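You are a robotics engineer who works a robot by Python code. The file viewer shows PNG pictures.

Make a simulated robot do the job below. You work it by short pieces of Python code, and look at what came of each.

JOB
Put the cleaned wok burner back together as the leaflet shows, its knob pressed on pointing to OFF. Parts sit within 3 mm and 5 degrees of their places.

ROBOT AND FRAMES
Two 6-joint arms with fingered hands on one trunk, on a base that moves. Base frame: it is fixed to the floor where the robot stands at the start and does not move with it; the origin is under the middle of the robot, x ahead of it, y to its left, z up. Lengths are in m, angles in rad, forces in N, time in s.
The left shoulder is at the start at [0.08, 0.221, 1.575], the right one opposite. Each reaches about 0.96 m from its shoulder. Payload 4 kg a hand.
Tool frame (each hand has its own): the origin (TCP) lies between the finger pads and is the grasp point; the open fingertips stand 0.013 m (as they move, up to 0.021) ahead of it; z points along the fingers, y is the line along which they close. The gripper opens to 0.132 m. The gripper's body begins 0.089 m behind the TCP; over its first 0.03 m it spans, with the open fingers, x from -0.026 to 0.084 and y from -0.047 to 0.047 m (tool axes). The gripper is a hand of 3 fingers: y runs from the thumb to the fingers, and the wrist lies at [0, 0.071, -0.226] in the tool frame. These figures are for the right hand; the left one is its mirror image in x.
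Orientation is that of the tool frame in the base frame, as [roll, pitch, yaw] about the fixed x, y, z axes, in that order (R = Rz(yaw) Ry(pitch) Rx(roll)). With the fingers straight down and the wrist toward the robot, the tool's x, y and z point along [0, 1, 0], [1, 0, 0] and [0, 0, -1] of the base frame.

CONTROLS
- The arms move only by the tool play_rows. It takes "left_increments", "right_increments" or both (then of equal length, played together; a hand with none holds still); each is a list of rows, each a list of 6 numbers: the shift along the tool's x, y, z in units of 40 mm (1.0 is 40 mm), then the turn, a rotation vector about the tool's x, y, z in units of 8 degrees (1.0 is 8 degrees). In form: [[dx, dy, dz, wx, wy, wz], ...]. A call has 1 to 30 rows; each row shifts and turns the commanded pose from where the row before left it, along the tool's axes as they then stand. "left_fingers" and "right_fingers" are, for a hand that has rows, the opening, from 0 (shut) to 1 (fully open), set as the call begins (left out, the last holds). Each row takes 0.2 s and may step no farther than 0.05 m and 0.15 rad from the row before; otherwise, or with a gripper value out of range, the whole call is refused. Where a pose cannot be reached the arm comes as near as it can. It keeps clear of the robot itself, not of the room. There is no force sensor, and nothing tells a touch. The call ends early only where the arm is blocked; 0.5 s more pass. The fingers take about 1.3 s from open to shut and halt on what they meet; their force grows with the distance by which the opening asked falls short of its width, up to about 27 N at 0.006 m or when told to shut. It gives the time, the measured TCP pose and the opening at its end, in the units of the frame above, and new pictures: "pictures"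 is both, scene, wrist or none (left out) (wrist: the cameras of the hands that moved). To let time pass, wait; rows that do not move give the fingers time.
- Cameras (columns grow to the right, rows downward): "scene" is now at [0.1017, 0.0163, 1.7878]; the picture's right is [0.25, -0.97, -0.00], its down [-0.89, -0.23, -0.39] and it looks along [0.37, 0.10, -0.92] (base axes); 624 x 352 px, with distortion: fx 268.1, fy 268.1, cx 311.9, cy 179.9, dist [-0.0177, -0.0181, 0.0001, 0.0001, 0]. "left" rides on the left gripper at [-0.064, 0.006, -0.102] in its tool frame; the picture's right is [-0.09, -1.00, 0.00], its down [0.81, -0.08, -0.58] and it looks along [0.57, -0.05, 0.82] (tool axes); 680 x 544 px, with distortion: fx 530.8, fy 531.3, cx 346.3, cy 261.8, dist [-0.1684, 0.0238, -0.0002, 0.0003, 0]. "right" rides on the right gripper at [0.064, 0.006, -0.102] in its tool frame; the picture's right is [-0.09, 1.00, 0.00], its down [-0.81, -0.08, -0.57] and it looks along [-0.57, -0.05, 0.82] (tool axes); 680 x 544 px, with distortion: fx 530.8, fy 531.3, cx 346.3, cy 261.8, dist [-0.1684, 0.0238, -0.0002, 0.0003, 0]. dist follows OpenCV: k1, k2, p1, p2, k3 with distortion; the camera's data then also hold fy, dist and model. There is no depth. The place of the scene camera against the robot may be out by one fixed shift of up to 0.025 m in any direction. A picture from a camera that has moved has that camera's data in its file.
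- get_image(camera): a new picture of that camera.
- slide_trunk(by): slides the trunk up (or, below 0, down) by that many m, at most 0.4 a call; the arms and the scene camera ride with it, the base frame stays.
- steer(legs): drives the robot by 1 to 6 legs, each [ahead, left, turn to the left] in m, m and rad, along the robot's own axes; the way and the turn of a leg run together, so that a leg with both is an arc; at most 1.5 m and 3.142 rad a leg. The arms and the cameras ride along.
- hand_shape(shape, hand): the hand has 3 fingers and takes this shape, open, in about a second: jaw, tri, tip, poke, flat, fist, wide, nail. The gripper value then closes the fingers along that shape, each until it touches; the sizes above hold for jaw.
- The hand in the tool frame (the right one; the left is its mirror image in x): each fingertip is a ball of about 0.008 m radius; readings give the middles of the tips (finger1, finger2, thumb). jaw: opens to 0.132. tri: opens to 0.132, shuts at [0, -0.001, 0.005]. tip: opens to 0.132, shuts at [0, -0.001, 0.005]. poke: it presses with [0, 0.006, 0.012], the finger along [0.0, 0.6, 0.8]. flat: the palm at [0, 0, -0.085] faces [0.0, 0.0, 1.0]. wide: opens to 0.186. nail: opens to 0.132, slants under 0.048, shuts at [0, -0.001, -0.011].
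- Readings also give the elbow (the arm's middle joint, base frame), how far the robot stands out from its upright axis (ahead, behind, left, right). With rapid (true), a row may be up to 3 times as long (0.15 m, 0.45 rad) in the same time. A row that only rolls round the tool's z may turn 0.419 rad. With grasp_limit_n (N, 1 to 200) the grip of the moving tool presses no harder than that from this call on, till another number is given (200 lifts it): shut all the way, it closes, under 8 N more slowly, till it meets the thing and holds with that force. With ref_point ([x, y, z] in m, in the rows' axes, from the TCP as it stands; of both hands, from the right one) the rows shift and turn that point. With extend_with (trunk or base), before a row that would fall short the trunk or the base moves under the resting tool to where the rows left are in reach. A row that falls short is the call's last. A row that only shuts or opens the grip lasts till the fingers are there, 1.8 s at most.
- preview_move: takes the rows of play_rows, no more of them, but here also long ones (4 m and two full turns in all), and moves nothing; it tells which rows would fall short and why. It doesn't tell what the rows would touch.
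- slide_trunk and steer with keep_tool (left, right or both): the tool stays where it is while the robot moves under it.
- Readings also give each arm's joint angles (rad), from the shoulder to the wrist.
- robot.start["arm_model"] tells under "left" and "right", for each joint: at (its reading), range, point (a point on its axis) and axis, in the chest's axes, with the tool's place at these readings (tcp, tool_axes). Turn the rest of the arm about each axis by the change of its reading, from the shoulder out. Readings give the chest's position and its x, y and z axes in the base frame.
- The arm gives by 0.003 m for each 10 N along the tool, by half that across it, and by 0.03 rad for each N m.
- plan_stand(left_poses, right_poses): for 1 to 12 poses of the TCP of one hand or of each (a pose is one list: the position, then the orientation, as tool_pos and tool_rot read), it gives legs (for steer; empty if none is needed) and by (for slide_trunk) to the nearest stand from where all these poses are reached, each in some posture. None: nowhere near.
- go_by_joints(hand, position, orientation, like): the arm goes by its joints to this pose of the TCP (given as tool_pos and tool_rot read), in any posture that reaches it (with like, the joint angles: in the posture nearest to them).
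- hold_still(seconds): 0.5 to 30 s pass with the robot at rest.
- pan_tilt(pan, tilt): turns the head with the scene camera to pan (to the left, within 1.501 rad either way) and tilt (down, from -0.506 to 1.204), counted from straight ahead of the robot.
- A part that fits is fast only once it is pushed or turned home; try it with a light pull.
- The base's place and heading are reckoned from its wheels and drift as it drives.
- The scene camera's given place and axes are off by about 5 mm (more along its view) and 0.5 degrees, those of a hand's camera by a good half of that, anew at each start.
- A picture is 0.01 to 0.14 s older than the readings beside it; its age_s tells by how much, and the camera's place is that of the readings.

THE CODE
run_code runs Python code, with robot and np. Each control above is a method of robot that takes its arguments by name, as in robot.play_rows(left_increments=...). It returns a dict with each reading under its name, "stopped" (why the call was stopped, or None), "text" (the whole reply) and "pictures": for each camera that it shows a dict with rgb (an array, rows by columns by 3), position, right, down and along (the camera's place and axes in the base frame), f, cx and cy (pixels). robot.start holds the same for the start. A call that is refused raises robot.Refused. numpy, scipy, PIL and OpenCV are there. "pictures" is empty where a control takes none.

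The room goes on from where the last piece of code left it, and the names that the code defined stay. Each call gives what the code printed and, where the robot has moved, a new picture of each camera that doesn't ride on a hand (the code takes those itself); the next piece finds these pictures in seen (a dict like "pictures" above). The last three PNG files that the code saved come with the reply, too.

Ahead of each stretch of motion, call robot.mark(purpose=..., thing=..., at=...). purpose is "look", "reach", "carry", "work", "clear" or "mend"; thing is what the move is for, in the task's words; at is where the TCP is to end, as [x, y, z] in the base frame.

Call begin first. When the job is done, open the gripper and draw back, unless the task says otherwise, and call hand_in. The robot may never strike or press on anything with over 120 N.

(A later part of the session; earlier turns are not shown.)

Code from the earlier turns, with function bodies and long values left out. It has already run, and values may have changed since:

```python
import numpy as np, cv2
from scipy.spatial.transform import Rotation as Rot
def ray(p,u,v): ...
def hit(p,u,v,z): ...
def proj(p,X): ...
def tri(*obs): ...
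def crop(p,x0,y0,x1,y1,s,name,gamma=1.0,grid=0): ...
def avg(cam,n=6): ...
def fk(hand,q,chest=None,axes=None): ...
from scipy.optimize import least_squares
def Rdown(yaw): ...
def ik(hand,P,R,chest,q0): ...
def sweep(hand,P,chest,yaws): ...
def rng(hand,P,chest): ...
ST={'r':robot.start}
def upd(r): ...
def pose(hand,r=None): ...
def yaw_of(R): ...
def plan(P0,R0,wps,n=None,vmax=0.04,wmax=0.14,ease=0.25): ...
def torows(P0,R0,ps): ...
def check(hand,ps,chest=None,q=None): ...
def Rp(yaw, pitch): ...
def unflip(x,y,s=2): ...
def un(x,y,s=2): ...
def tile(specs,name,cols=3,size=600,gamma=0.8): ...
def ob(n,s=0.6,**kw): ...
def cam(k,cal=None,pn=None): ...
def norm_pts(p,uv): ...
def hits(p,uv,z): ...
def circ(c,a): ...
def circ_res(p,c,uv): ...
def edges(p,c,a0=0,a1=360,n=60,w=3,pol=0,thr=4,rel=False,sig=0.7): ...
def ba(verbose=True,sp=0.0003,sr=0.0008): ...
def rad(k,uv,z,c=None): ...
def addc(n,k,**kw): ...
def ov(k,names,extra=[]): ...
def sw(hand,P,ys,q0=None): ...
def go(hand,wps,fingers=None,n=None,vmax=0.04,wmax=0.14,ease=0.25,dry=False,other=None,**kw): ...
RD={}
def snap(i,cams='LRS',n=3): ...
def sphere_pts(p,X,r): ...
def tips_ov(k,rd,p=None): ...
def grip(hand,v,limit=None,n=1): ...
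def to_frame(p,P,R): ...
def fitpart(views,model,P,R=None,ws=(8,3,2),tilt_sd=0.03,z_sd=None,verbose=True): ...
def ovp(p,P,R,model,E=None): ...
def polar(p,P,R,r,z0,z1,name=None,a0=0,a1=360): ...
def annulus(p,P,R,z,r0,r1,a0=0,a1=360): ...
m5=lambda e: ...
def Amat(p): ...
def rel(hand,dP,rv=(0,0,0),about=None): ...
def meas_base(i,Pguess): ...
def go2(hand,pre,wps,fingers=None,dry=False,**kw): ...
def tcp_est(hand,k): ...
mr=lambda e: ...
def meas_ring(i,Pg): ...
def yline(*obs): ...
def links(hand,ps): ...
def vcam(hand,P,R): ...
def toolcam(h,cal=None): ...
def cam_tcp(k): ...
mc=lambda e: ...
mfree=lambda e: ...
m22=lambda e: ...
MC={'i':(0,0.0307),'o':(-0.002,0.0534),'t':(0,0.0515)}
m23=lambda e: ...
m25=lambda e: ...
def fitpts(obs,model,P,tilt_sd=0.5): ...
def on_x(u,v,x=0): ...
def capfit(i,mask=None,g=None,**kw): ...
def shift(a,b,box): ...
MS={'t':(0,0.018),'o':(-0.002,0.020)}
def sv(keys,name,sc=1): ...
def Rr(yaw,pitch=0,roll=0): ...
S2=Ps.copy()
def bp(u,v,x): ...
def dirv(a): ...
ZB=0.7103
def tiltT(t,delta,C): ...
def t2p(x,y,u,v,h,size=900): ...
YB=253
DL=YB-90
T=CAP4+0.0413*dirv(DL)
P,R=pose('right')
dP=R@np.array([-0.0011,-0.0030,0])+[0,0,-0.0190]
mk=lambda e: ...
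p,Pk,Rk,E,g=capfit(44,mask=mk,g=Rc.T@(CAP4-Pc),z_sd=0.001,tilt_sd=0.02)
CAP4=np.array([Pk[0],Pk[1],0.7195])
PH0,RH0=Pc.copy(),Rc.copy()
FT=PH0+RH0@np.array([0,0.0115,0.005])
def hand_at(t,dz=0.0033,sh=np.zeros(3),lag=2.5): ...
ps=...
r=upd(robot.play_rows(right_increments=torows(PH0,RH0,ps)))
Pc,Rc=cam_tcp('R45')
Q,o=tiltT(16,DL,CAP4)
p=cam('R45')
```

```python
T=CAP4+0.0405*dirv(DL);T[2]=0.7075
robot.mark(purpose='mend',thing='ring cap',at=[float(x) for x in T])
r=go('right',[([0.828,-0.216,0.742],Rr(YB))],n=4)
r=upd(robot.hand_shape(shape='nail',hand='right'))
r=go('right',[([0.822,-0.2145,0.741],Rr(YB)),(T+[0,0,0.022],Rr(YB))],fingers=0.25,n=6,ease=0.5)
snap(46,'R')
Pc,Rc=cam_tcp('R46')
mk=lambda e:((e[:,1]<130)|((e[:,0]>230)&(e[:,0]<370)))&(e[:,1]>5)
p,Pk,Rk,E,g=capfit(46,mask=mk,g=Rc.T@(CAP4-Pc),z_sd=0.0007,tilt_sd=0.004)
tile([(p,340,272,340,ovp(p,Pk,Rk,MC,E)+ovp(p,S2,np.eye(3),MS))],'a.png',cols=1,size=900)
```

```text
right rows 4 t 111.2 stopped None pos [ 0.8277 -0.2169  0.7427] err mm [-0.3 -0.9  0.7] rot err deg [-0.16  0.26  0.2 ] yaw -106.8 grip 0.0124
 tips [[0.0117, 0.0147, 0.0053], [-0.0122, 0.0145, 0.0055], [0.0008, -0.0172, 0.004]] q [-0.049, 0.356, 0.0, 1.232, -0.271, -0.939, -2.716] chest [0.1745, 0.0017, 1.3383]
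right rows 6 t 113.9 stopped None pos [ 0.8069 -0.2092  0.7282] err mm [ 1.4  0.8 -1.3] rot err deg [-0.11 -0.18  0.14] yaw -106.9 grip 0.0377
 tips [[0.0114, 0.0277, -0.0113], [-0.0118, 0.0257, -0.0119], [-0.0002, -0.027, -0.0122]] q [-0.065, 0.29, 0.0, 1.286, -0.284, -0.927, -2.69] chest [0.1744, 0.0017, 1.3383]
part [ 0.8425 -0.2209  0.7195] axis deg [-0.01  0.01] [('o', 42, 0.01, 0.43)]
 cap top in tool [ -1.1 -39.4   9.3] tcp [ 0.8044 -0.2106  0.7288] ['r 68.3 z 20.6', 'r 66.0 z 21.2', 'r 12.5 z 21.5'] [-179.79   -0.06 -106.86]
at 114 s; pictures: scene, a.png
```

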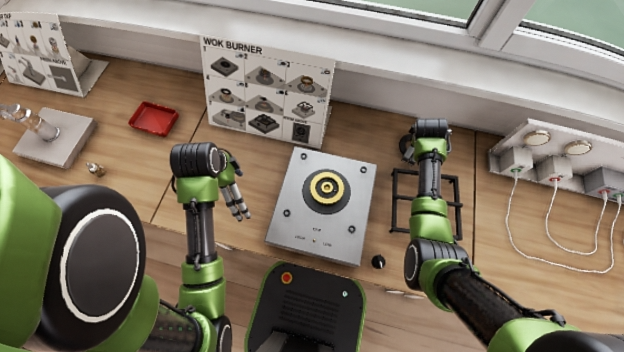

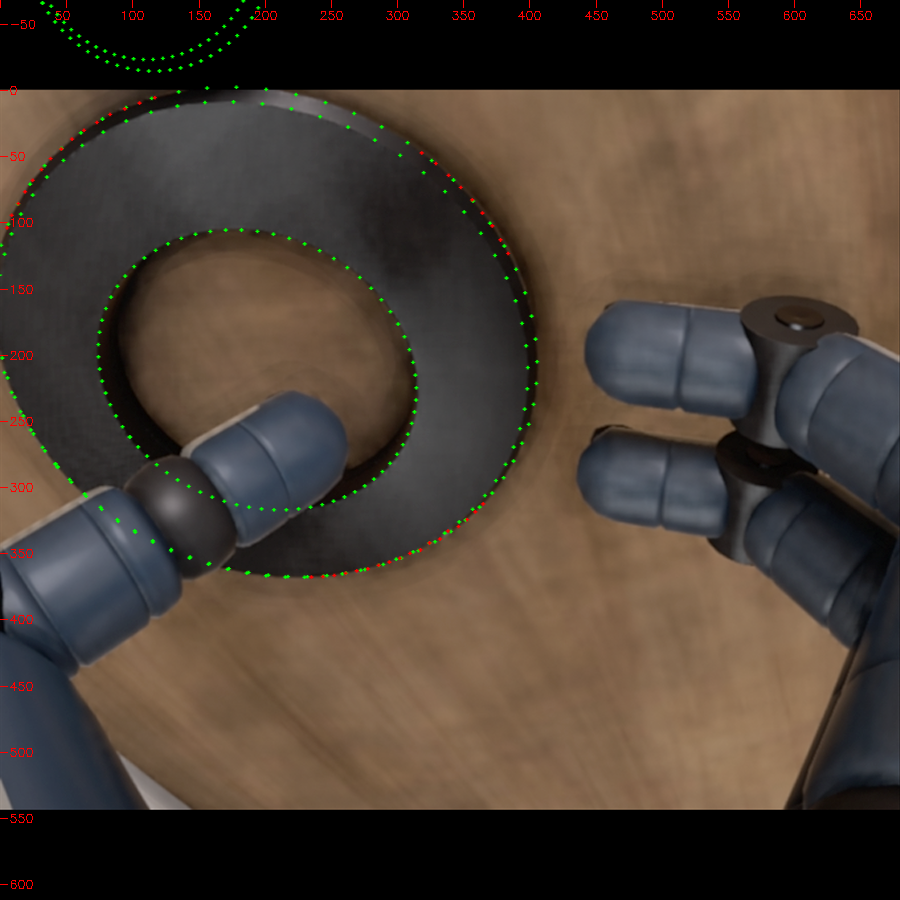

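```python
q=cam('R43')
for z in (0.7537,0.7437): print(z,hit(q,635,0,z).round(4),hit(q,660,110,z).round(4),hit(q,678,195,z).round(4))
print('DIP',bp(603,172,0.021).round(4))
for nm,X in [('DIP back',[0.02,0.0555,-0.022]),('mid',[0.02,0.066,-0.045]),('PIP',[0.02,0.0695,-0.051])]:
    print(nm,(np.array([Pc[0],Pc[1],0.7075])+Rc@np.array(X)).round(4))
tile([('R43',620,120,130)],'a.png',cols=1,size=700,gamma=.5)
```

```text
0.7537 [ 0.7373 -0.2405  0.7537] [ 0.7354 -0.2191  0.7537] [ 0.7331 -0.1991  0.7537]
0.7437 [ 0.7328 -0.2374  0.7437] [ 0.7307 -0.2137  0.7437] [ 0.7281 -0.1914  0.7437]
Traceback (most recent call last):
  File "code95", line 3, in <module>
    print('DIP',bp(603,172,0.021).round(4))
                ~~^^^^^^^^^^^^^^^
  File "code80", line 3, in bp
    o=np.array(t['position']);X=hit(t,u,v,0.0);dv=X-o
               ~^^^^^^^^^^^^
TypeError: list indices must be integers or slices, not str
at 114 s; pictures: none, as the robot has not moved
```

```python
r_=robot.get_image(camera='right');print({k:v for k,v in r_.items() if k in('time','right_grip_width','right_fingertips','right_tool_pos','stopped')});print(r_['text'][:600])
print(ST['r']['text'][:1500])
```

```text
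{'stopped': None}
taken
time: 113.9
left_tool_pos: [0.4904, 0.2663, 0.8397]
left_tool_rot: [2.88, -0.142, -1.051]
left_grip_width: 0.131
left_shape: jaw
left_fingertips: [[-0.0115, 0.0742, 0.0053], [0.0125, 0.0743, 0.0049], [0.0, -0.0753, 0.0031]]
left_joint angles: [0.316, -0.393, 0.0, 2.356, 0.04, -1.506, -2.897]
left_elbow: [0.1481, 0.1891, 0.98]
right_tool_pos: [0.8069, -0.2092, 0.7282]
right_tool_rot: [-3.138, -0.001, -1.865]
right_grip_width: 0.0377
right_shape: nail
right_fingertips: [[0.0114, 0.0277, -0.0113], [-0.0118, 0.0257, -0.0119], [-0.0002, -0.027, -0.0122]]
right_joint angles: [-0.065, 0.29, 0.0, 1.286, -0.284, -0.927, -2.69]
right_elbow: [0.3967, -0.2108, 0.9889]
right joints allow a turn about the tool's z of: [2.094, -0.175]
trunk travel left (down, up): [-0.591, 0.249]
robot x, y, heading: [0.1721, 0.002, 0.001]
stands out: [0.714, 0.29, 0.374, 0.297]
chest position: [0.1744, 0.0017, 1.3383]
chest axes: [[1.0, -0.0012, -0.0017], [0.0012, 1.0, -0.0001], [0.0017, 0.0001, 1.0]]
head pan, tilt: [0.255, 1.169]
at 114 s; pictures: none, as the robot has not moved
```

```python
CAP4=Pk.copy()
P,R=pose('right')
dP=R@np.array([-0.0011,-0.0015,0])+[0,0,-0.0246]
r=go('right',[(P+dP*[1,1,0.6],Rr(YB)),(P+dP,Rr(YB))],n=5,ease=0.5)
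r=grip('right',0,limit=15)
snap(47,'R',n=2)
Pc,Rc=cam_tcp('R47')
mk=lambda e:((e[:,1]<130)|((e[:,0]>230)&(e[:,0]<350)))&(e[:,1]>5)
p,Pk,Rk,E,g=capfit(47,mask=mk,g=Rc.T@(CAP4-Pc),z_sd=0.001,tilt_sd=0.02)
CAP4=np.array([Pk[0],Pk[1],0.7195])
r=upd(robot.play_rows(right_increments=[[0,0,-0.002/0.04,0,0,0]]*2+[[0,0,-0.005/0.04,0,0,0]]*3))
print(r['time'],r['stopped'],r['right_grip_width'],r['right_fingertips'],r['right_tool_pos'],np.degrees(r['right_tool_rot']))
snap(48,'R',n=2)
Q,o=tiltT(10,DL,CAP4);p2=cam('R48')
tile([(p,300,230,300,ovp(p,Pk,Rk,MC,E)),(p2,300,230,300,ovp(p2,Q@CAP4+o,Q,MC))],'a.png',cols=2,size=900,gamma=.65)
```

```text
right rows 5 t 115.2 stopped None pos [ 0.8095 -0.2096  0.7076] err mm [ 0.8 -1.   4. ] rot err deg [-0.15 -0.29 -0.37] yaw -107.4 grip 0.0339
 tips [[0.0118, 0.0241, -0.0116], [-0.0117, 0.0253, -0.0115], [-0.0001, -0.0244, -0.0127]] q [-0.068, 0.307, 0.0, 1.197, -0.312, -0.859, -2.648] chest [0.1734, 0.0009, 1.3398]
right grip -> 0.0231 t 116.0 stopped None pos [ 0.8099 -0.2105  0.7075] rot [-179.51   -0.06 -107.31] tips [[0.0123, 0.022, -0.0094], [-0.0114, 0.0197, -0.0107], [0.0, -0.0186, -0.0124]]
part [ 0.8436 -0.2216  0.7199] axis deg [-3.33  0.07] [('o', 33, -0.06, 0.78)]
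 cap top in tool [  0.9 -36.4 -11.8] tcp [ 0.8092 -0.2099  0.7077] ['r 59.6 z 0.5', 'r 57.5 z 1.4', 'r 17.8 z 1.4'] [-179.51   -0.06 -107.31]
118.0 None 0.0152 [[0.0122, 0.018, -0.0101], [-0.012, 0.0167, -0.0111], [0.0002, -0.0109, -0.0145]] [0.8074, -0.2105, 0.724] [-179.79415611    0.         -107.31499503]
at 118 s; pictures: scene, a.png
```

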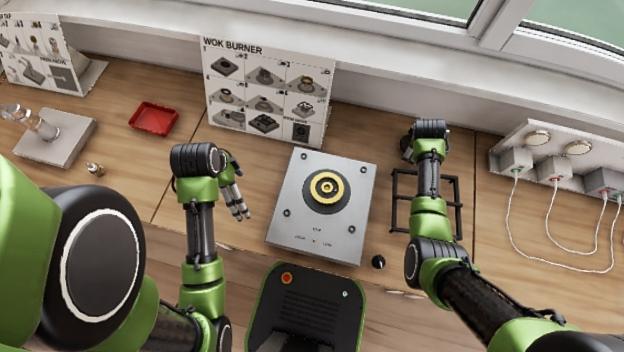

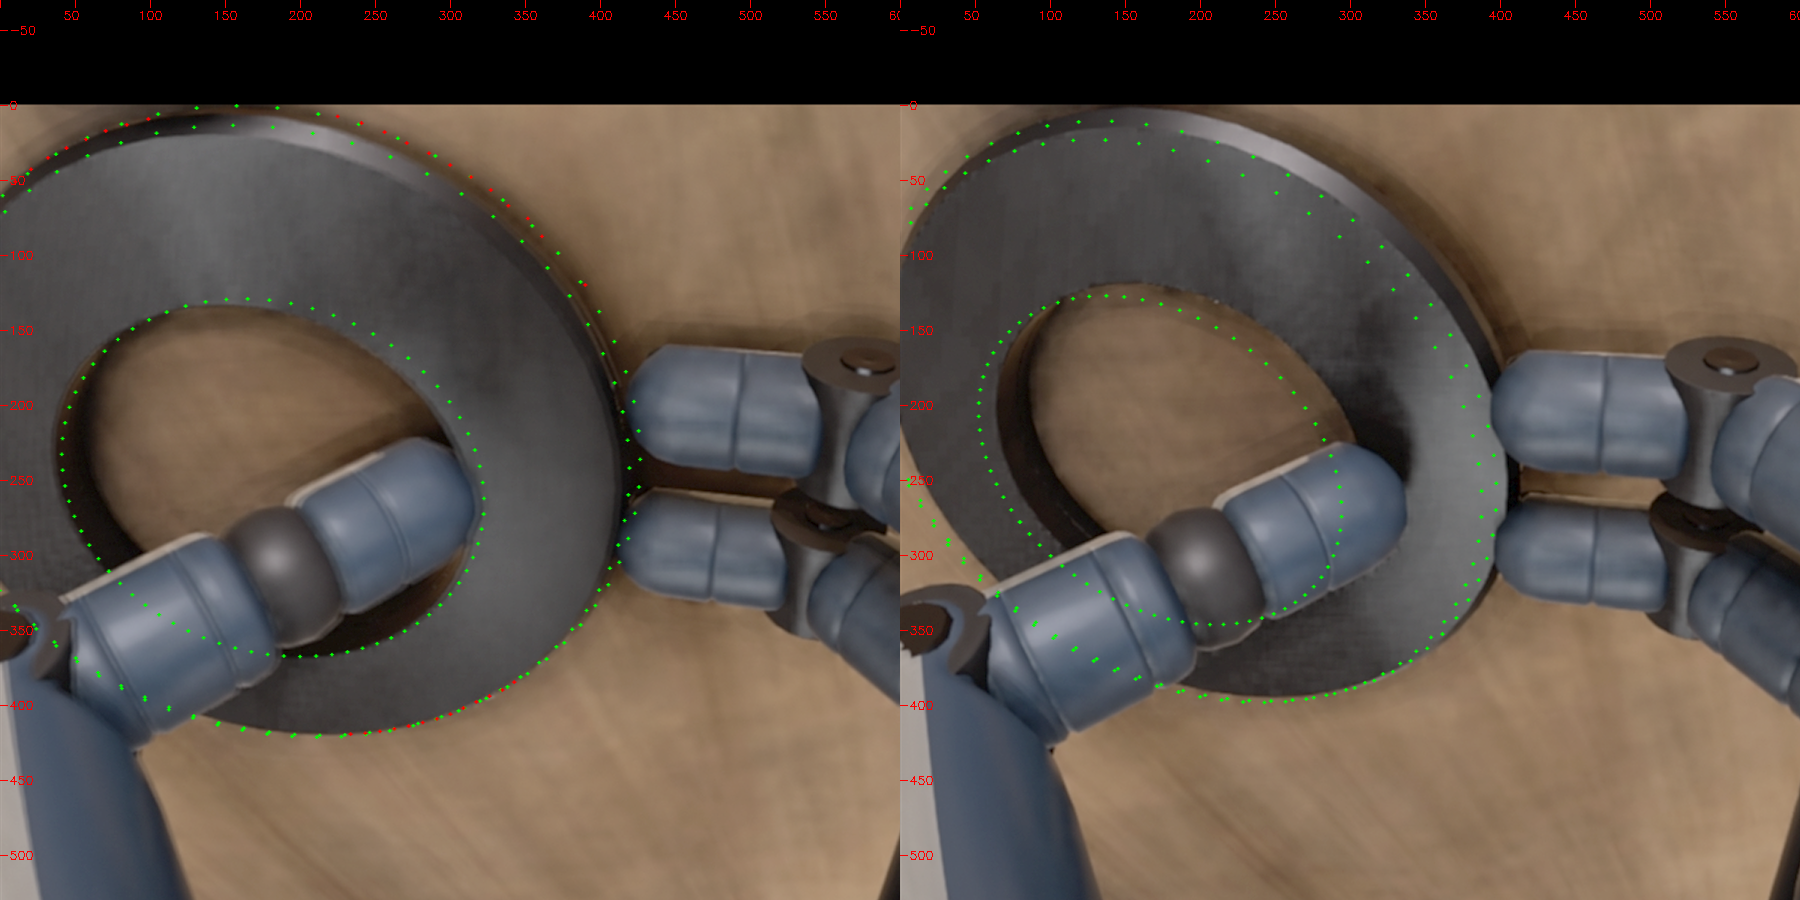

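```python
p=cam('R48');Pc,Rc=cam_tcp('R48')
f=lambda L:np.array([t2p(x-900,y,300,230,300) for x,y in L])
ii=f([(997,420),(1015,335),(1060,297),(1135,283),(1215,299),(1290,358),(1345,430),(1040,520)])
oo=f([(1140,106),(1020,128),(940,185),(1260,130),(1370,200),(1450,290),(1280,696),(1380,680),(1450,630),(935,495)])
Pk,Rk=fitpts([(p,'i',ii),(p,'o',oo)],MC,CAP4+[0,0,0.006])
print(['r %.1f z %.1f'%(np.hypot(*X[:2])*1e3,X[2]*1e3) for X in [Rk.T@(Pc+Rc@np.array(t_)-Pk) for t_ in RD[48]['right_fingertips']]])
n_=Rk[:,2];print('tilt',np.degrees(np.arccos(n_[2])),'high side',np.degrees(np.arctan2(-n_[1],-n_[0])))
a=np.linspace(0,2*np.pi,361);rim=Pk+(Rk@np.c_[0.0534*np.cos(a),0.0534*np.sin(a),0*a-0.006].T).T;print('rim bottom min/max',(rim[:,2].min()-ZB)*1e3,(rim[:,2].max()-ZB)*1e3)
tile([(p,300,230,300,ovp(p,Pk,Rk,MC))],'a.png',cols=1,size=900,gamma=.65)
```

```text
[ 0.8428 -0.2223  0.7243] [ 9.2 -4.3] [ 0.4  0.1  1.   1.5 -1.2  2.6 -0.6  0.3 -0.3  0.5 -0.5 -2.5 -0.3  0.8  0.5 -1.3  1.5 -0.2  0.2  0.3]
['r 60.0 z -0.8', 'r 58.9 z -0.2', 'r 31.1 z 8.3']
tilt 10.196721781032112 high side 154.6367033745269
rim bottom min/max -1.3146725825708971 17.591583522110767
at 118 s; pictures: a.png
```

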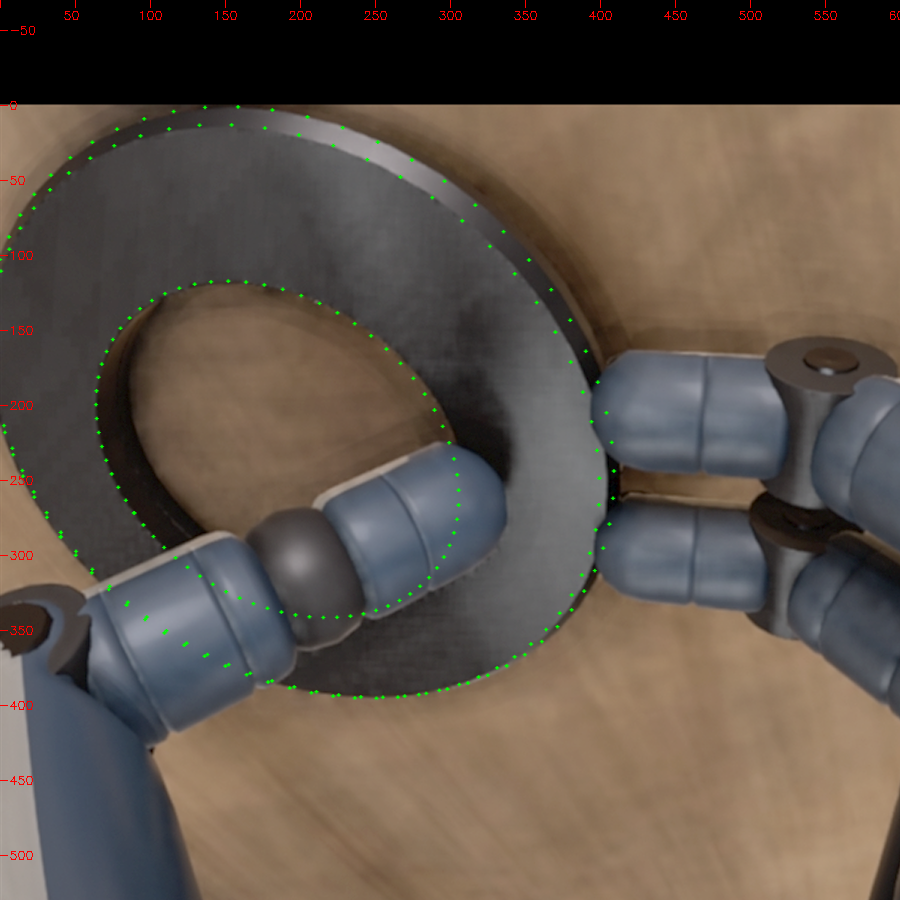

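```python
PHn,RHn=Pc.copy(),Rc.copy()
Qn,on=tiltT(9.6,160,np.array([Pk[0]-0.001,Pk[1]+0.0005,0]));Cn=Qn@np.array([Pk[0]-0.001,Pk[1]+0.0005,0.7195])+on
print('ring now',Cn)
piv=Cn+Qn@np.array([*(-0.0534*dirv(160)[:2]),-0.006]);print('pivot',piv)
ax=np.cross(dirv(165),[0,0,1.])
def Tstep(dt,cxy=None,dyaw=0):
    Q=Rot.from_rotvec(ax*np.radians(dt)).as_matrix();C=piv+Q@(Cn-piv);Pn=piv+Q@(PHn-piv);Rn=Q@RHn
    if cxy is not None:
        Z=Rot.from_euler('z',np.radians(dyaw)).as_matrix();C2=np.array([cxy[0],cxy[1],C[2]])
        Pn=C2+Z@(Pn-C);Rn=Z@Rn
    return Pn,Rn
CF=S2-0.030*dirv(198)
pre=[Tstep(x) for x in (0.8,2.4,4.4,6.4,8.0)]
wps=[Tstep(8.6,(0.858,-0.245),0),Tstep(8.6,(0.859,-0.271),-11),Tstep(8.6,CF[:2],-23)]
ps=pre+plan(*pre[-1],wps,n=13,ease=0.25)
for q in ps: print((q[0]*1e3).round(1),round(yaw_of(q[1]),1))
rows=torows(PHn,RHn,ps);print(robot.preview_move(right_increments=rows)['text'])
```

```text
ring now [ 0.84367801 -0.22249495  0.72534427]
pivot [ 0.89221461 -0.24016083  0.71052284]
[ 804.7 -210.6  724.7] -107.3
[ 805.1 -210.7  727.3] -107.3
[ 805.8 -210.8  730.5] -107.3
[ 806.5 -211.   733.6] -107.3
[ 807.1 -211.2  736.2] -107.3
[ 810.1 -216.2  736.4] -107.3
[ 814.7 -224.   736.8] -107.3
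[ 818.8 -232.4  737.1] -107.3
[ 820.5 -238.8  737.1] -109.6
[ 821.8 -244.   737.1] -112.3
[ 822.6 -248.1  737.1] -114.9
[ 823.  -251.2  737.1] -117.6
[ 822.9 -253.6  737.1] -120.2
[ 822.2 -255.8  737.1] -122.9
[ 821.  -257.6  737.1] -125.5
[ 819.7 -258.6  737.1] -127.7
[ 818.5 -259.   737.1] -129.3
[ 817.7 -259.1  737.1] -130.3
every row is in reach
right fingertips at the last pose, as now bent (base frame): [[0.801, -0.256, 0.751], [0.818, -0.239, 0.75], [0.831, -0.266, 0.749]]
at 118 s; pictures: scene
```

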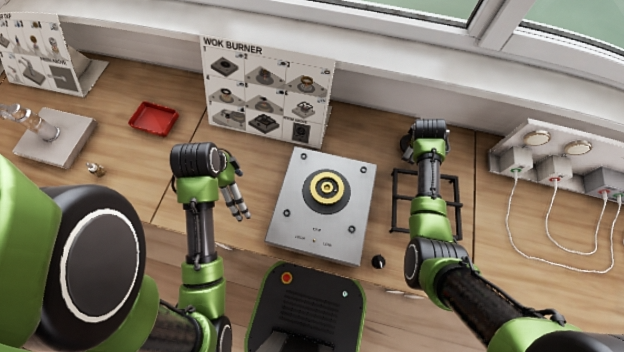

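```python
robot.mark(purpose='mend',thing='ring cap',at=[float(x) for x in ps[-1][0]])
r=upd(robot.play_rows(right_increments=rows))
print(r['time'],r['stopped'],r['right_grip_width'],r['right_fingertips'],r['right_tool_pos'],np.degrees(r['right_tool_rot']))
snap(49,'R',n=2)
p=cam('R49');Pc,Rc=cam_tcp('R49');print(Pc)
Q=Rc@RHn.T;Cx=Pc+Q@(Cn-PHn)
tile([(p,300,230,300,ovp(p,Cx,Q@Qn,MC)+ovp(p,S2,np.eye(3),MS))],'a.png',cols=1,size=900,gamma=.65)
```

```text
122.2 None 0.0142 [[0.0122, 0.018, -0.0101], [-0.0123, 0.018, -0.0108], [0.0002, -0.0109, -0.0145]] [0.8208, -0.2583, 0.7361] [ 171.60085964   -0.11459156 -130.29060261]
[ 0.82005194 -0.25791573  0.73771076]
at 122 s; pictures: scene, a.png
```

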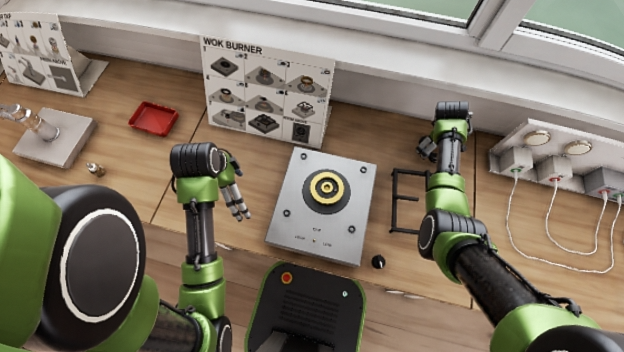

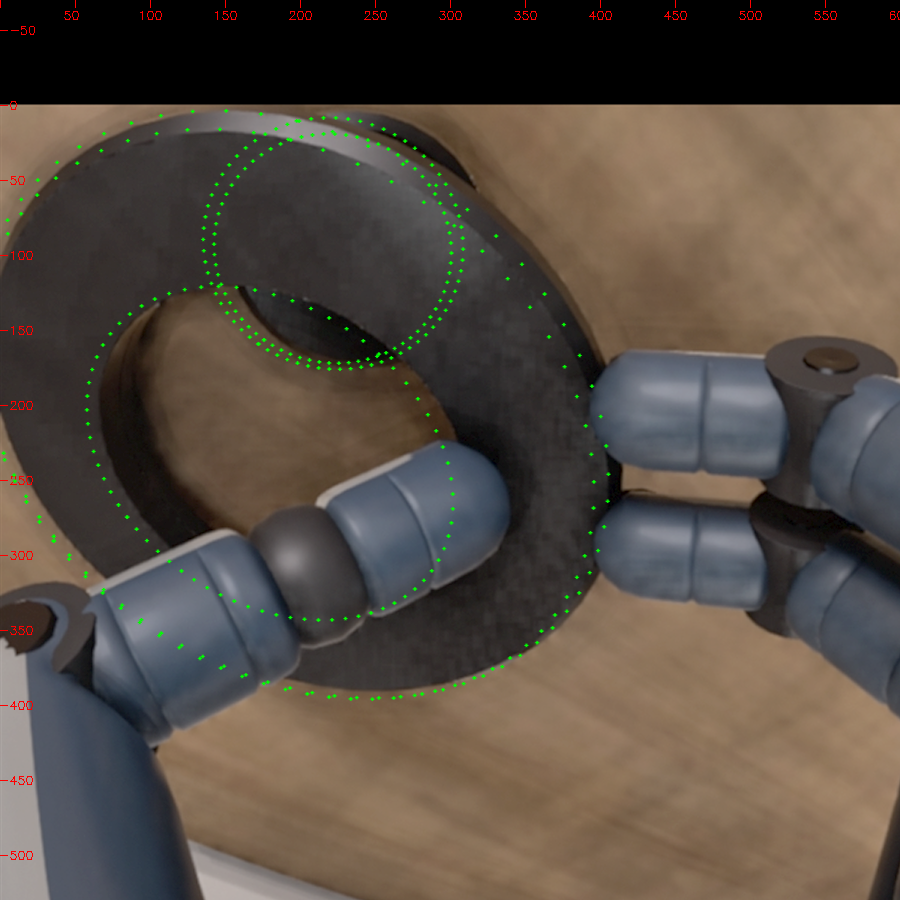

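```python
f=lambda L:np.array([t2p(x,y,300,230,300) for x,y in L])
ii=f([(99,410),(117,338),(160,300),(230,286),(310,300),(385,352),(445,420),(135,515)])
oo=f([(230,111),(120,132),(40,190),(350,130),(470,200),(550,292),(380,691),(480,673),(550,625),(35,485)])
Pk,Rk=fitpts([(p,'i',ii),(p,'o',oo)],MC,Cx)
n_=Rk[:,2];print('tilt',np.degrees(np.arccos(n_[2])),'high side',np.degrees(np.arctan2(-n_[1],-n_[0])),Cx)
rim=Pk+(Rk@np.c_[0.0534*np.cos(a),0.0534*np.sin(a),0*a-0.006].T).T;print('rim bottom min/max',(rim[:,2].min()-ZB)*1e3,(rim[:,2].max()-ZB)*1e3)
so=f([(360,112),(410,124),(450,152),(474,185),(238,288),(270,332),(320,358),(375,364)])
X=hits(p,so,0.7175);print(X.round(4))
cc=least_squares(lambda c:np.hypot(X[:,0]-c[0],X[:,1]-c[1])-0.020,S2[:2]);print(cc.x,cc.fun.round(4))
S3=np.r_[cc.x,0.7195];v=S3-Pk;print('small cap dist',np.hypot(*v[:2]),'dir',np.degrees(np.arctan2(v[1],v[0]))%360)
tile([(p,300,230,300,ovp(p,Pk,Rk,MC)+ovp(p,S3,np.eye(3),MS))],'a.png',cols=1,size=900,gamma=.55)
```

```text
[ 0.8506 -0.2829  0.7317] [ 13.3 -11.7] [ 0.5 -0.   0.3  1.6 -0.1  2.5 -1.9 -2.2  0.2  0.1 -0.3 -2.3 -1.5  1.4 -0.1 -0.4  1.6  1.9  0.4  0.5]
tilt 18.014573192519023 high side 138.84069635763927 [ 0.85128142 -0.28412095  0.73352277]
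rim bottom min/max -0.8358945621674829 32.19282677531754
[[ 0.8017 -0.3047  0.7175]
 [ 0.7982 -0.2982  0.7175]
 [ 0.7973 -0.2911  0.7175]
 [ 0.7986 -0.2851  0.7175]
 [ 0.8347 -0.3024  0.7175]
 [ 0.8375 -0.2942  0.7175]
 [ 0.8361 -0.2852  0.7175]
 [ 0.8311 -0.2776  0.7175]]
[ 0.8173876  -0.29223558] [ 0.      0.0001  0.0001  0.0001  0.0001  0.0002 -0.0001  0.0001]
small cap dist 0.034545351412930074 dir 195.7299678824718
at 122 s; pictures: a.png
```

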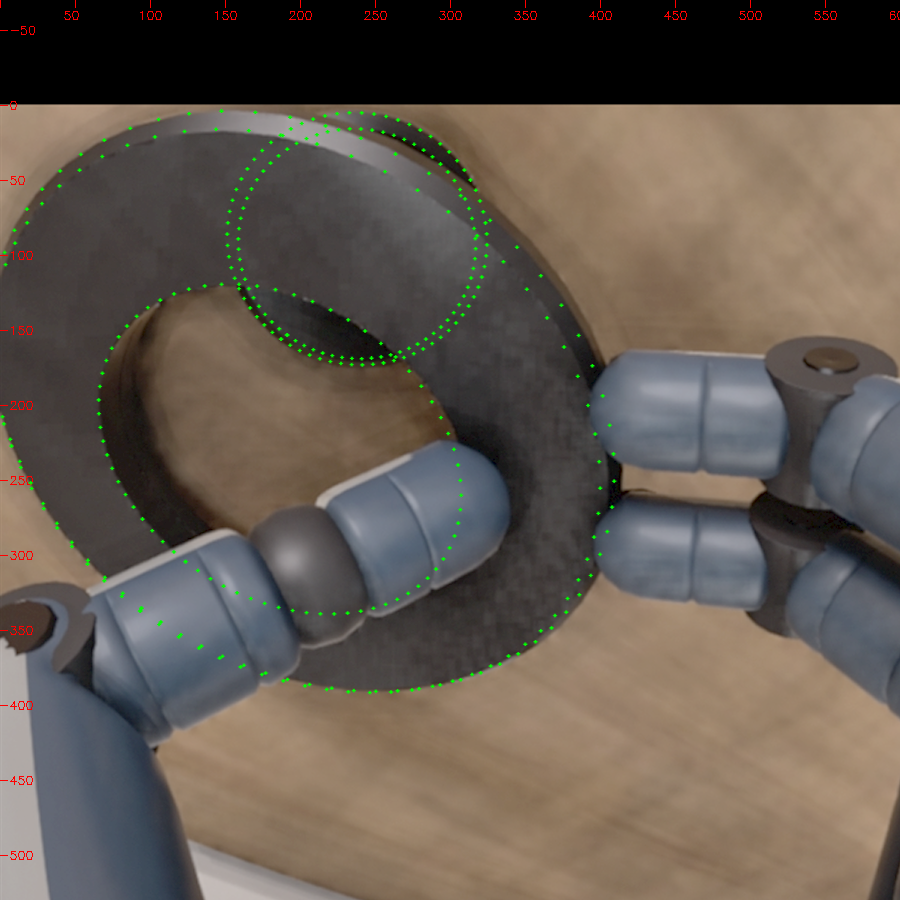

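```python
nf=np.r_[-np.sin(np.radians(8.5))*dirv(198)[:2],np.cos(np.radians(8.5))]
rv=np.cross(n_,nf);rv=rv/np.linalg.norm(rv)*np.arccos(n_@nf);Qf=Rot.from_rotvec(rv).as_matrix()
Cf=S3+0.0304*dirv(18);Cf[2]=0.7244+0.0003
Pf=Cf+Qf@(Pc-Pk);Rf=Qf@Rc
print(Pf,np.degrees(Rot.from_matrix(Rf).as_euler('xyz')))
for X in ([0.021,0.072,-0.051],[0.021,0.066,-0.04],[0.084,0.047,-0.09],[0.012,0.027,0.0],[-0.012,0.027,0.0],[0,-0.027,0.0]): print((Pf+Rf@np.array(X)).round(4))
ps=plan(Pc,Rc,[(Pf,Rf)],n=7,ease=0.4)
rows=torows(Pc,Rc,ps);pv=robot.preview_move(right_increments=rows)['text'];print(pv)
if 'every row is in reach' in pv:
    robot.mark(purpose='mend',thing='ring cap',at=[float(x) for x in Pf])
    r=upd(robot.play_rows(right_increments=rows))
    print(r['time'],r['stopped'],r['right_grip_width'],r['right_fingertips'],r['right_tool_pos'],np.degrees(r['right_tool_rot']))
    r=grip('right',0.28)
    snap(50,'R',n=2)
    p=cam('R50');Pc,Rc=cam_tcp('R50');print(Pc)
    tile([(p,300,230,300,ovp(p,Cf,Qf@Rk,MC)+ovp(p,S3,np.eye(3),MS))],'a.png',cols=1,size=900,gamma=.6)
```

```text
[ 0.81459112 -0.25877302  0.72155348] [-175.19978082   -7.413071   -128.83982234]
[ 0.7459 -0.2228  0.7687]
[ 0.7505 -0.2282  0.7583]
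[ 0.7269 -0.2809  0.8174]
[ 0.786  -0.2514  0.7209]
[ 0.8009 -0.2329  0.7178]
[ 0.8357 -0.2754  0.7238]
every row is in reach
right fingertips at the last pose, as now bent (base frame): [[0.794, -0.255, 0.732], [0.809, -0.236, 0.729], [0.825, -0.263, 0.735]]
124.0 None 0.0143 [[0.012, 0.0181, -0.0116], [-0.0123, 0.018, -0.0108], [0.0002, -0.0109, -0.0145]] [0.8166, -0.2575, 0.7233] [-175.03860641   -7.79222601 -128.80091235]
right grip -> 0.0374 t 125.4 stopped None pos [ 0.8159 -0.2591  0.721 ] rot [-175.5    -7.62 -128.86] tips [[0.012, 0.0268, -0.0102], [-0.0118, 0.0278, -0.0101], [-0.0001, -0.0282, -0.0121]]
[ 0.81515517 -0.25808009  0.72138826]
at 125 s; pictures: scene, a.png
```

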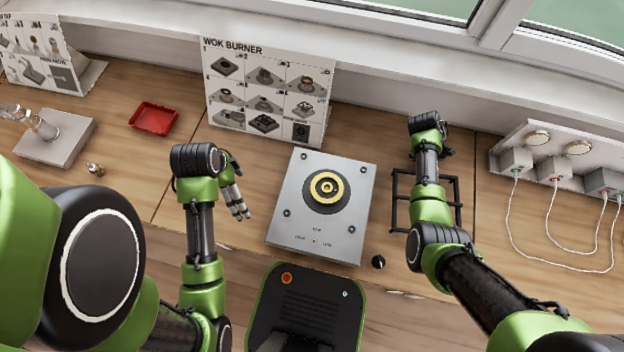

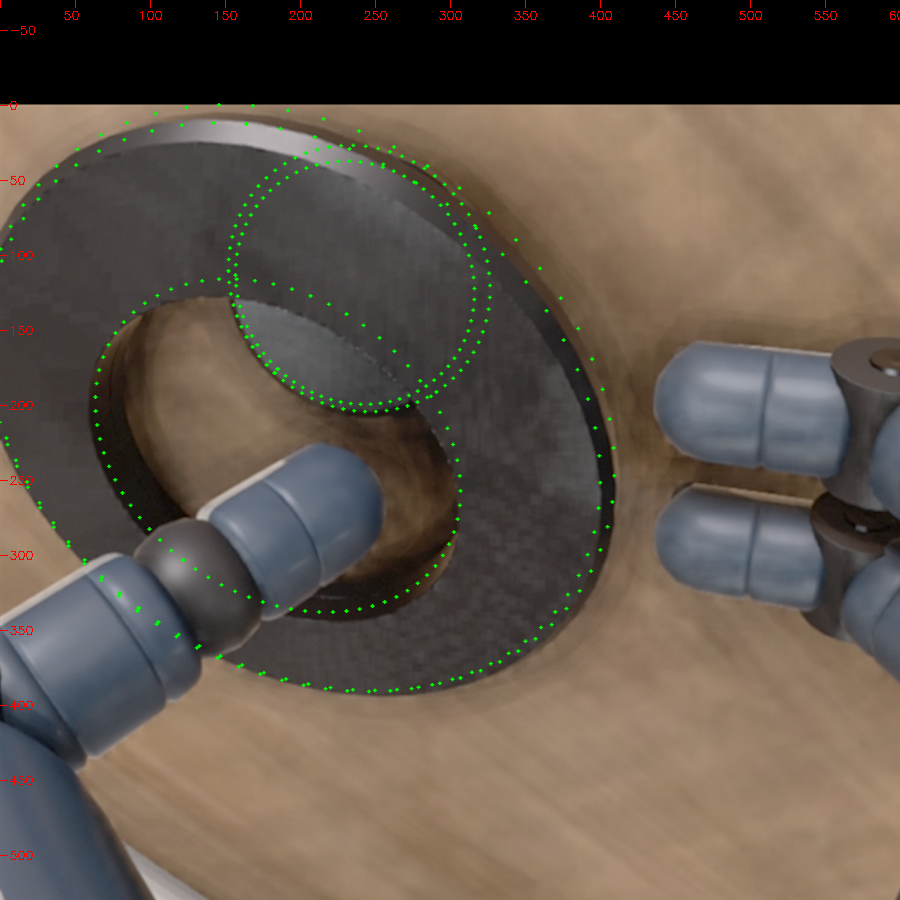

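```python
ii=f([(91,415),(105,348),(148,311),(215,297),(300,310),(380,360),(435,435),(458,515),(420,596),(340,621),(120,505)])
oo=f([(220,119),(120,136),(40,190),(340,138),(470,210),(560,315),(614,480),(590,590),(510,665),(385,696),(250,672),(30,490)])
Pk,Rk=fitpts([(p,'i',ii),(p,'o',oo)],MC,Cf)
n_=Rk[:,2];print('tilt',np.degrees(np.arccos(n_[2])),'high side',np.degrees(np.arctan2(-n_[1],-n_[0]))%360)
rim=Pk+(Rk@np.c_[0.0534*np.cos(a),0.0534*np.sin(a),0*a-0.006].T).T;print('rim bottom min/max',(rim[:,2].min()-ZB)*1e3,(rim[:,2].max()-ZB)*1e3)
tile([(p,300,230,300,ovp(p,Pk,Rk,MC)+ovp(p,S3,np.eye(3),MS))],'a.png',cols=1,size=900,gamma=.55)
CAP5,RK5=Pk.copy(),Rk.copy()
```

```text
[ 0.8472 -0.2817  0.7267] [9.8 3. ] [-0.7 -2.2 -0.2  2.  -0.   0.7  3.1  0.4 -1.5  0.4 -1.6  0.7  1.1  2.1 -1.9 -3.2 -0.7  0.3 -0.6  1.2  0.8  0.4  1.6 -0.1  0.3]
tilt 10.286067628714408 high side 197.17506471692914
rim bottom min/max 0.9135425987303325 19.983977994461277
at 125 s; pictures: a.png
```

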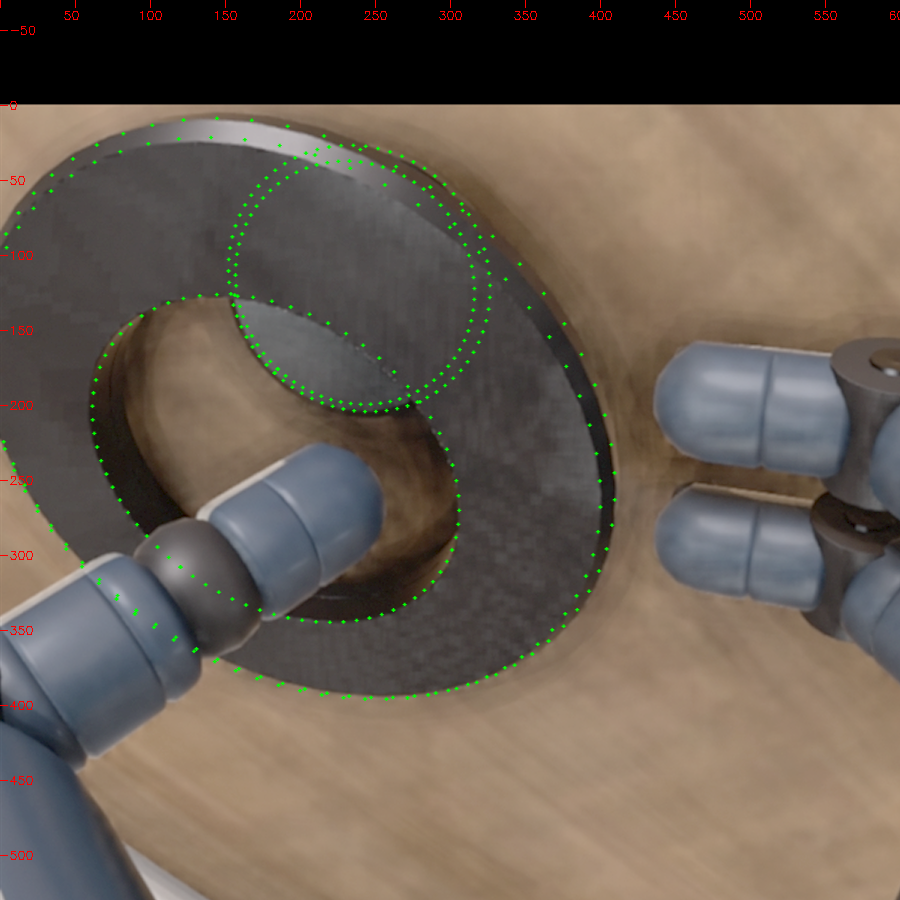

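```python
P,R=pose('right')
T=np.array([CAP5[0],CAP5[1],0.754]);RG=Rr(197,3.5,0)
wp=[(P+[0.002,-0.002,0.014],Rr(227,6,-3)),(T,RG)]
print(np.degrees(Rot.from_matrix(Rr(227,6,-3)).as_euler('xyz')),np.degrees(Rot.from_matrix(R).as_euler('xyz')))
wp[0]=(wp[0][0],Rot.from_euler('z',-3,degrees=True).as_matrix()@R)
go('right',wp+[(T-[0,0,0.031],RG)],dry=True)
robot.mark(purpose='reach',thing='ring cap',at=[float(CAP5[0]),float(CAP5[1]),0.7245])
r=go('right',wp,vmax=0.014,wmax=0.11)
r=upd(robot.hand_shape(shape='jaw',hand='right'))
snap(51,'RS')
Pc,Rc=cam_tcp('R51')
p,Pk,Rk,E,g=capfit(51,mask=mc,g=Rc.T@(CAP5-Pc),R=RK5,tilt_sd=2,z_sd=0.003)
tile([(p,340,240,300,ovp(p,Pk,Rk,MC,E)+ovp(p,S3,np.eye(3),MS))],'a.png',cols=1,size=900,gamma=.65)
```

```text
[ 177.   -6. -133.] [-175.49697265   -7.62033868 -128.85820812]
right 0 [ 0.819 -0.262  0.736] -133 [-0.07  0.41  0.    1.1  -0.7  -1.1  -2.18] 0.0
right 3 [ 0.845 -0.28   0.753] -157 [-0.02  0.6   0.    0.85 -0.71 -1.29 -1.83] 0.0
right 5 [ 0.847 -0.282  0.723] -163 [-0.02  0.7   0.    0.59 -0.73 -1.23 -1.64] 0.0
6 every row is in reach
right fingertips at the last pose, as now bent (base frame): [[0.828, -0.259, 0.733], [0.851, -0.252, 0.732], [0.856, -0.308, 0.735]]
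right rows 7 t 127.2 stopped None pos [ 0.8458 -0.2819  0.754 ] err mm [-1.4 -0.2  0. ] rot err deg [-0.   -0.31 -0.  ] yaw -163.0 grip 0.0368
 tips [[0.012, 0.0268, -0.0102], [-0.0118, 0.0278, -0.0101], [-0.0001, -0.0282, -0.0121]] q [-0.019, 0.618, 0.0, 0.841, -0.703, -1.347, -1.745] chest [0.1757, 0.0003, 1.3404]
part [ 0.8457 -0.2837  0.7264] axis deg [11.56  3.61] [('o', 97, -0.02, 0.37)]
 cap top in tool [-1.2 -1.5 26.8] tcp [ 0.8455 -0.2822  0.7532] ['r 74.5 z 18.8', 'r 72.4 z 22.8', 'r 72.3 z 21.1'] [-179.91   -3.21 -163.01]
at 128 s; pictures: scene, a.png
```

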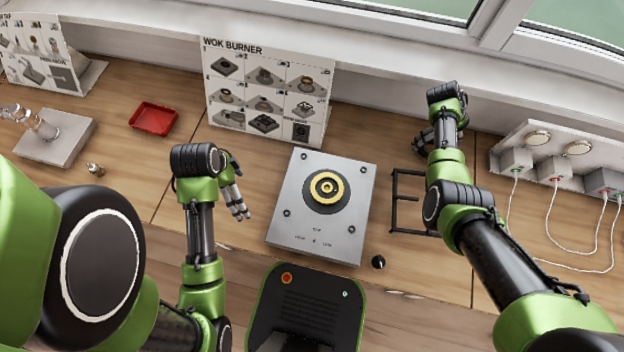

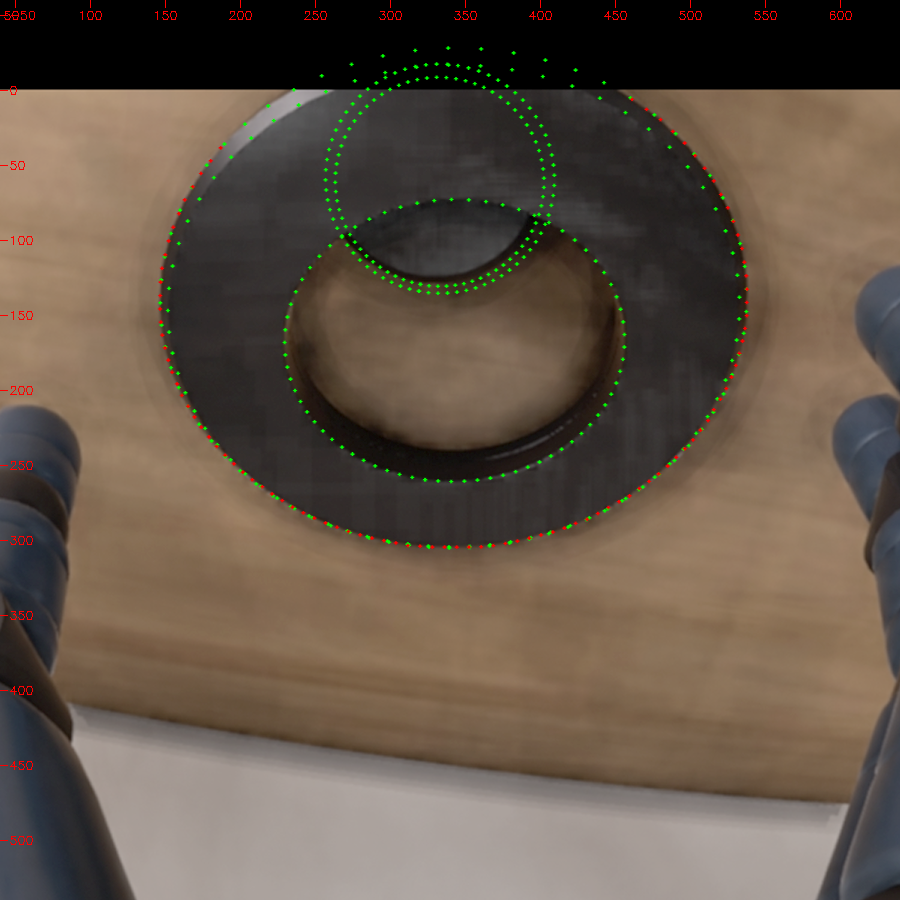

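```python
CAP5,RK5=Pk.copy(),Rk.copy()
P,R=pose('right')
dP=np.array([-0.0008,-0.0017,-0.0284])
r=go('right',[(P+dP*[1,1,0.6],RG),(P+dP,RG)],fingers=0.92,n=5,ease=0.5)
r=grip('right',0.72,limit=12)
snap(52,'R')
Pc,Rc=cam_tcp('R52')
p,Pk,Rk,E,g=capfit(52,mask=mc,g=Rc.T@(CAP5-Pc),R=RK5,tilt_sd=2,z_sd=0.003)
tile([(p,340,240,300,ovp(p,Pk,Rk,MC,E))],'a.png',cols=1,size=900,gamma=.65)
```

```text
right rows 5 t 129.8 stopped None pos [ 0.8445 -0.2822  0.7248] err mm [-0.4  1.3 -1. ] rot err deg [-0.24  0.28  0.  ] yaw -163.0 grip 0.12
 tips [[0.0114, 0.0685, 0.0054], [-0.0119, 0.0687, 0.0046], [-0.0003, -0.0696, 0.0049]] q [-0.017, 0.667, 0.0, 0.667, -0.726, -1.26, -1.669] chest [0.1756, 0.0003, 1.3404]
right grip -> 0.102 t 130.7 stopped None pos [ 0.8448 -0.2825  0.7251] rot [-179.97   -3.72 -162.95] tips [[0.0121, 0.0581, 0.0062], [-0.0118, 0.0577, 0.0064], [0.0002, -0.0562, 0.0059]]
part [ 0.8453 -0.283   0.7268] axis deg [10.53  3.07] [('o', 77, -0.01, 0.59)]
 cap top in tool [-0.5  0.2 -1.4] tcp [ 0.8448 -0.2834  0.7254] ['r 59.0 z -9.2', 'r 58.8 z -6.3', 'r 56.4 z -7.3'] [-179.97   -3.72 -162.95]
at 131 s; pictures: scene, a.png
```

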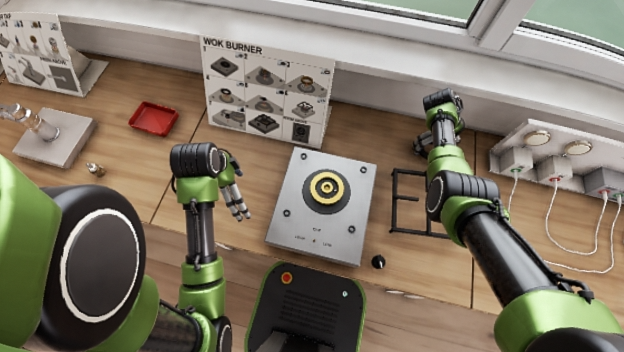

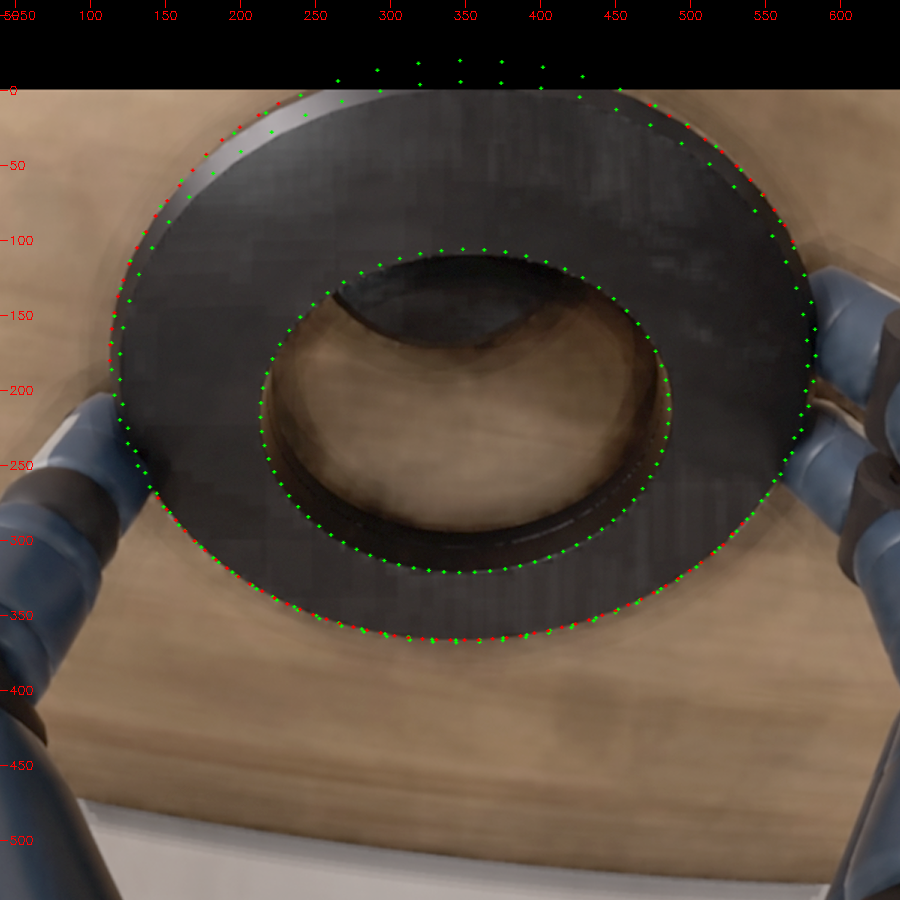

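```python
g52=g.copy();N52=Rc.T@Rk[:,2]
P,R=pose('right')
robot.mark(purpose='carry',thing='ring cap',at=[0.5844,0.0398,0.803])
r=go('right',[(P+[-0.004,0,0.022],R)],n=6,ease=0.6)
snap(53,'R',n=2)
Pc,Rc=cam_tcp('R53')
p,Pk,Rk,E,g=capfit(53,mask=mc,g=g52,R=Rc@cam_tcp('R52')[1].T@Rk,tilt_sd=2,z_sd=0.005)
print('normal in tool',N52.round(3),(Rc.T@Rk[:,2]).round(3))
tile([(p,340,240,300,ovp(p,Pk,Rk,MC,E))],'a.png',cols=1,size=900,gamma=.65)
```

```text
right rows 6 t 132.4 stopped None pos [ 0.8419 -0.2828  0.7464] err mm [ 1.1 -0.3 -0.7] rot err deg [-0.11 -0.03 -0.05] yaw -163.0 grip 0.1013
 tips [[0.0117, 0.0561, 0.006], [-0.0118, 0.0577, 0.0064], [0.0002, -0.0562, 0.0059]] q [-0.017, 0.613, 0.0, 0.831, -0.707, -1.34, -1.742] chest [0.1757, 0.0002, 1.3404]
part [ 0.841  -0.2832  0.7483] axis deg [11.34  3.39] [('o', 78, 0.0, 0.55)]
 cap top in tool [-0.5  0.2 -1.4] tcp [ 0.8405 -0.2835  0.747 ] ['r 57.0 z -9.1', 'r 58.8 z -6.1', 'r 56.4 z -7.2'] [-179.85   -3.72 -163.01]
normal in tool [-0.128 -0.    -0.992] [-0.143 -0.001 -0.99 ]
at 132 s; pictures: scene, a.png
```

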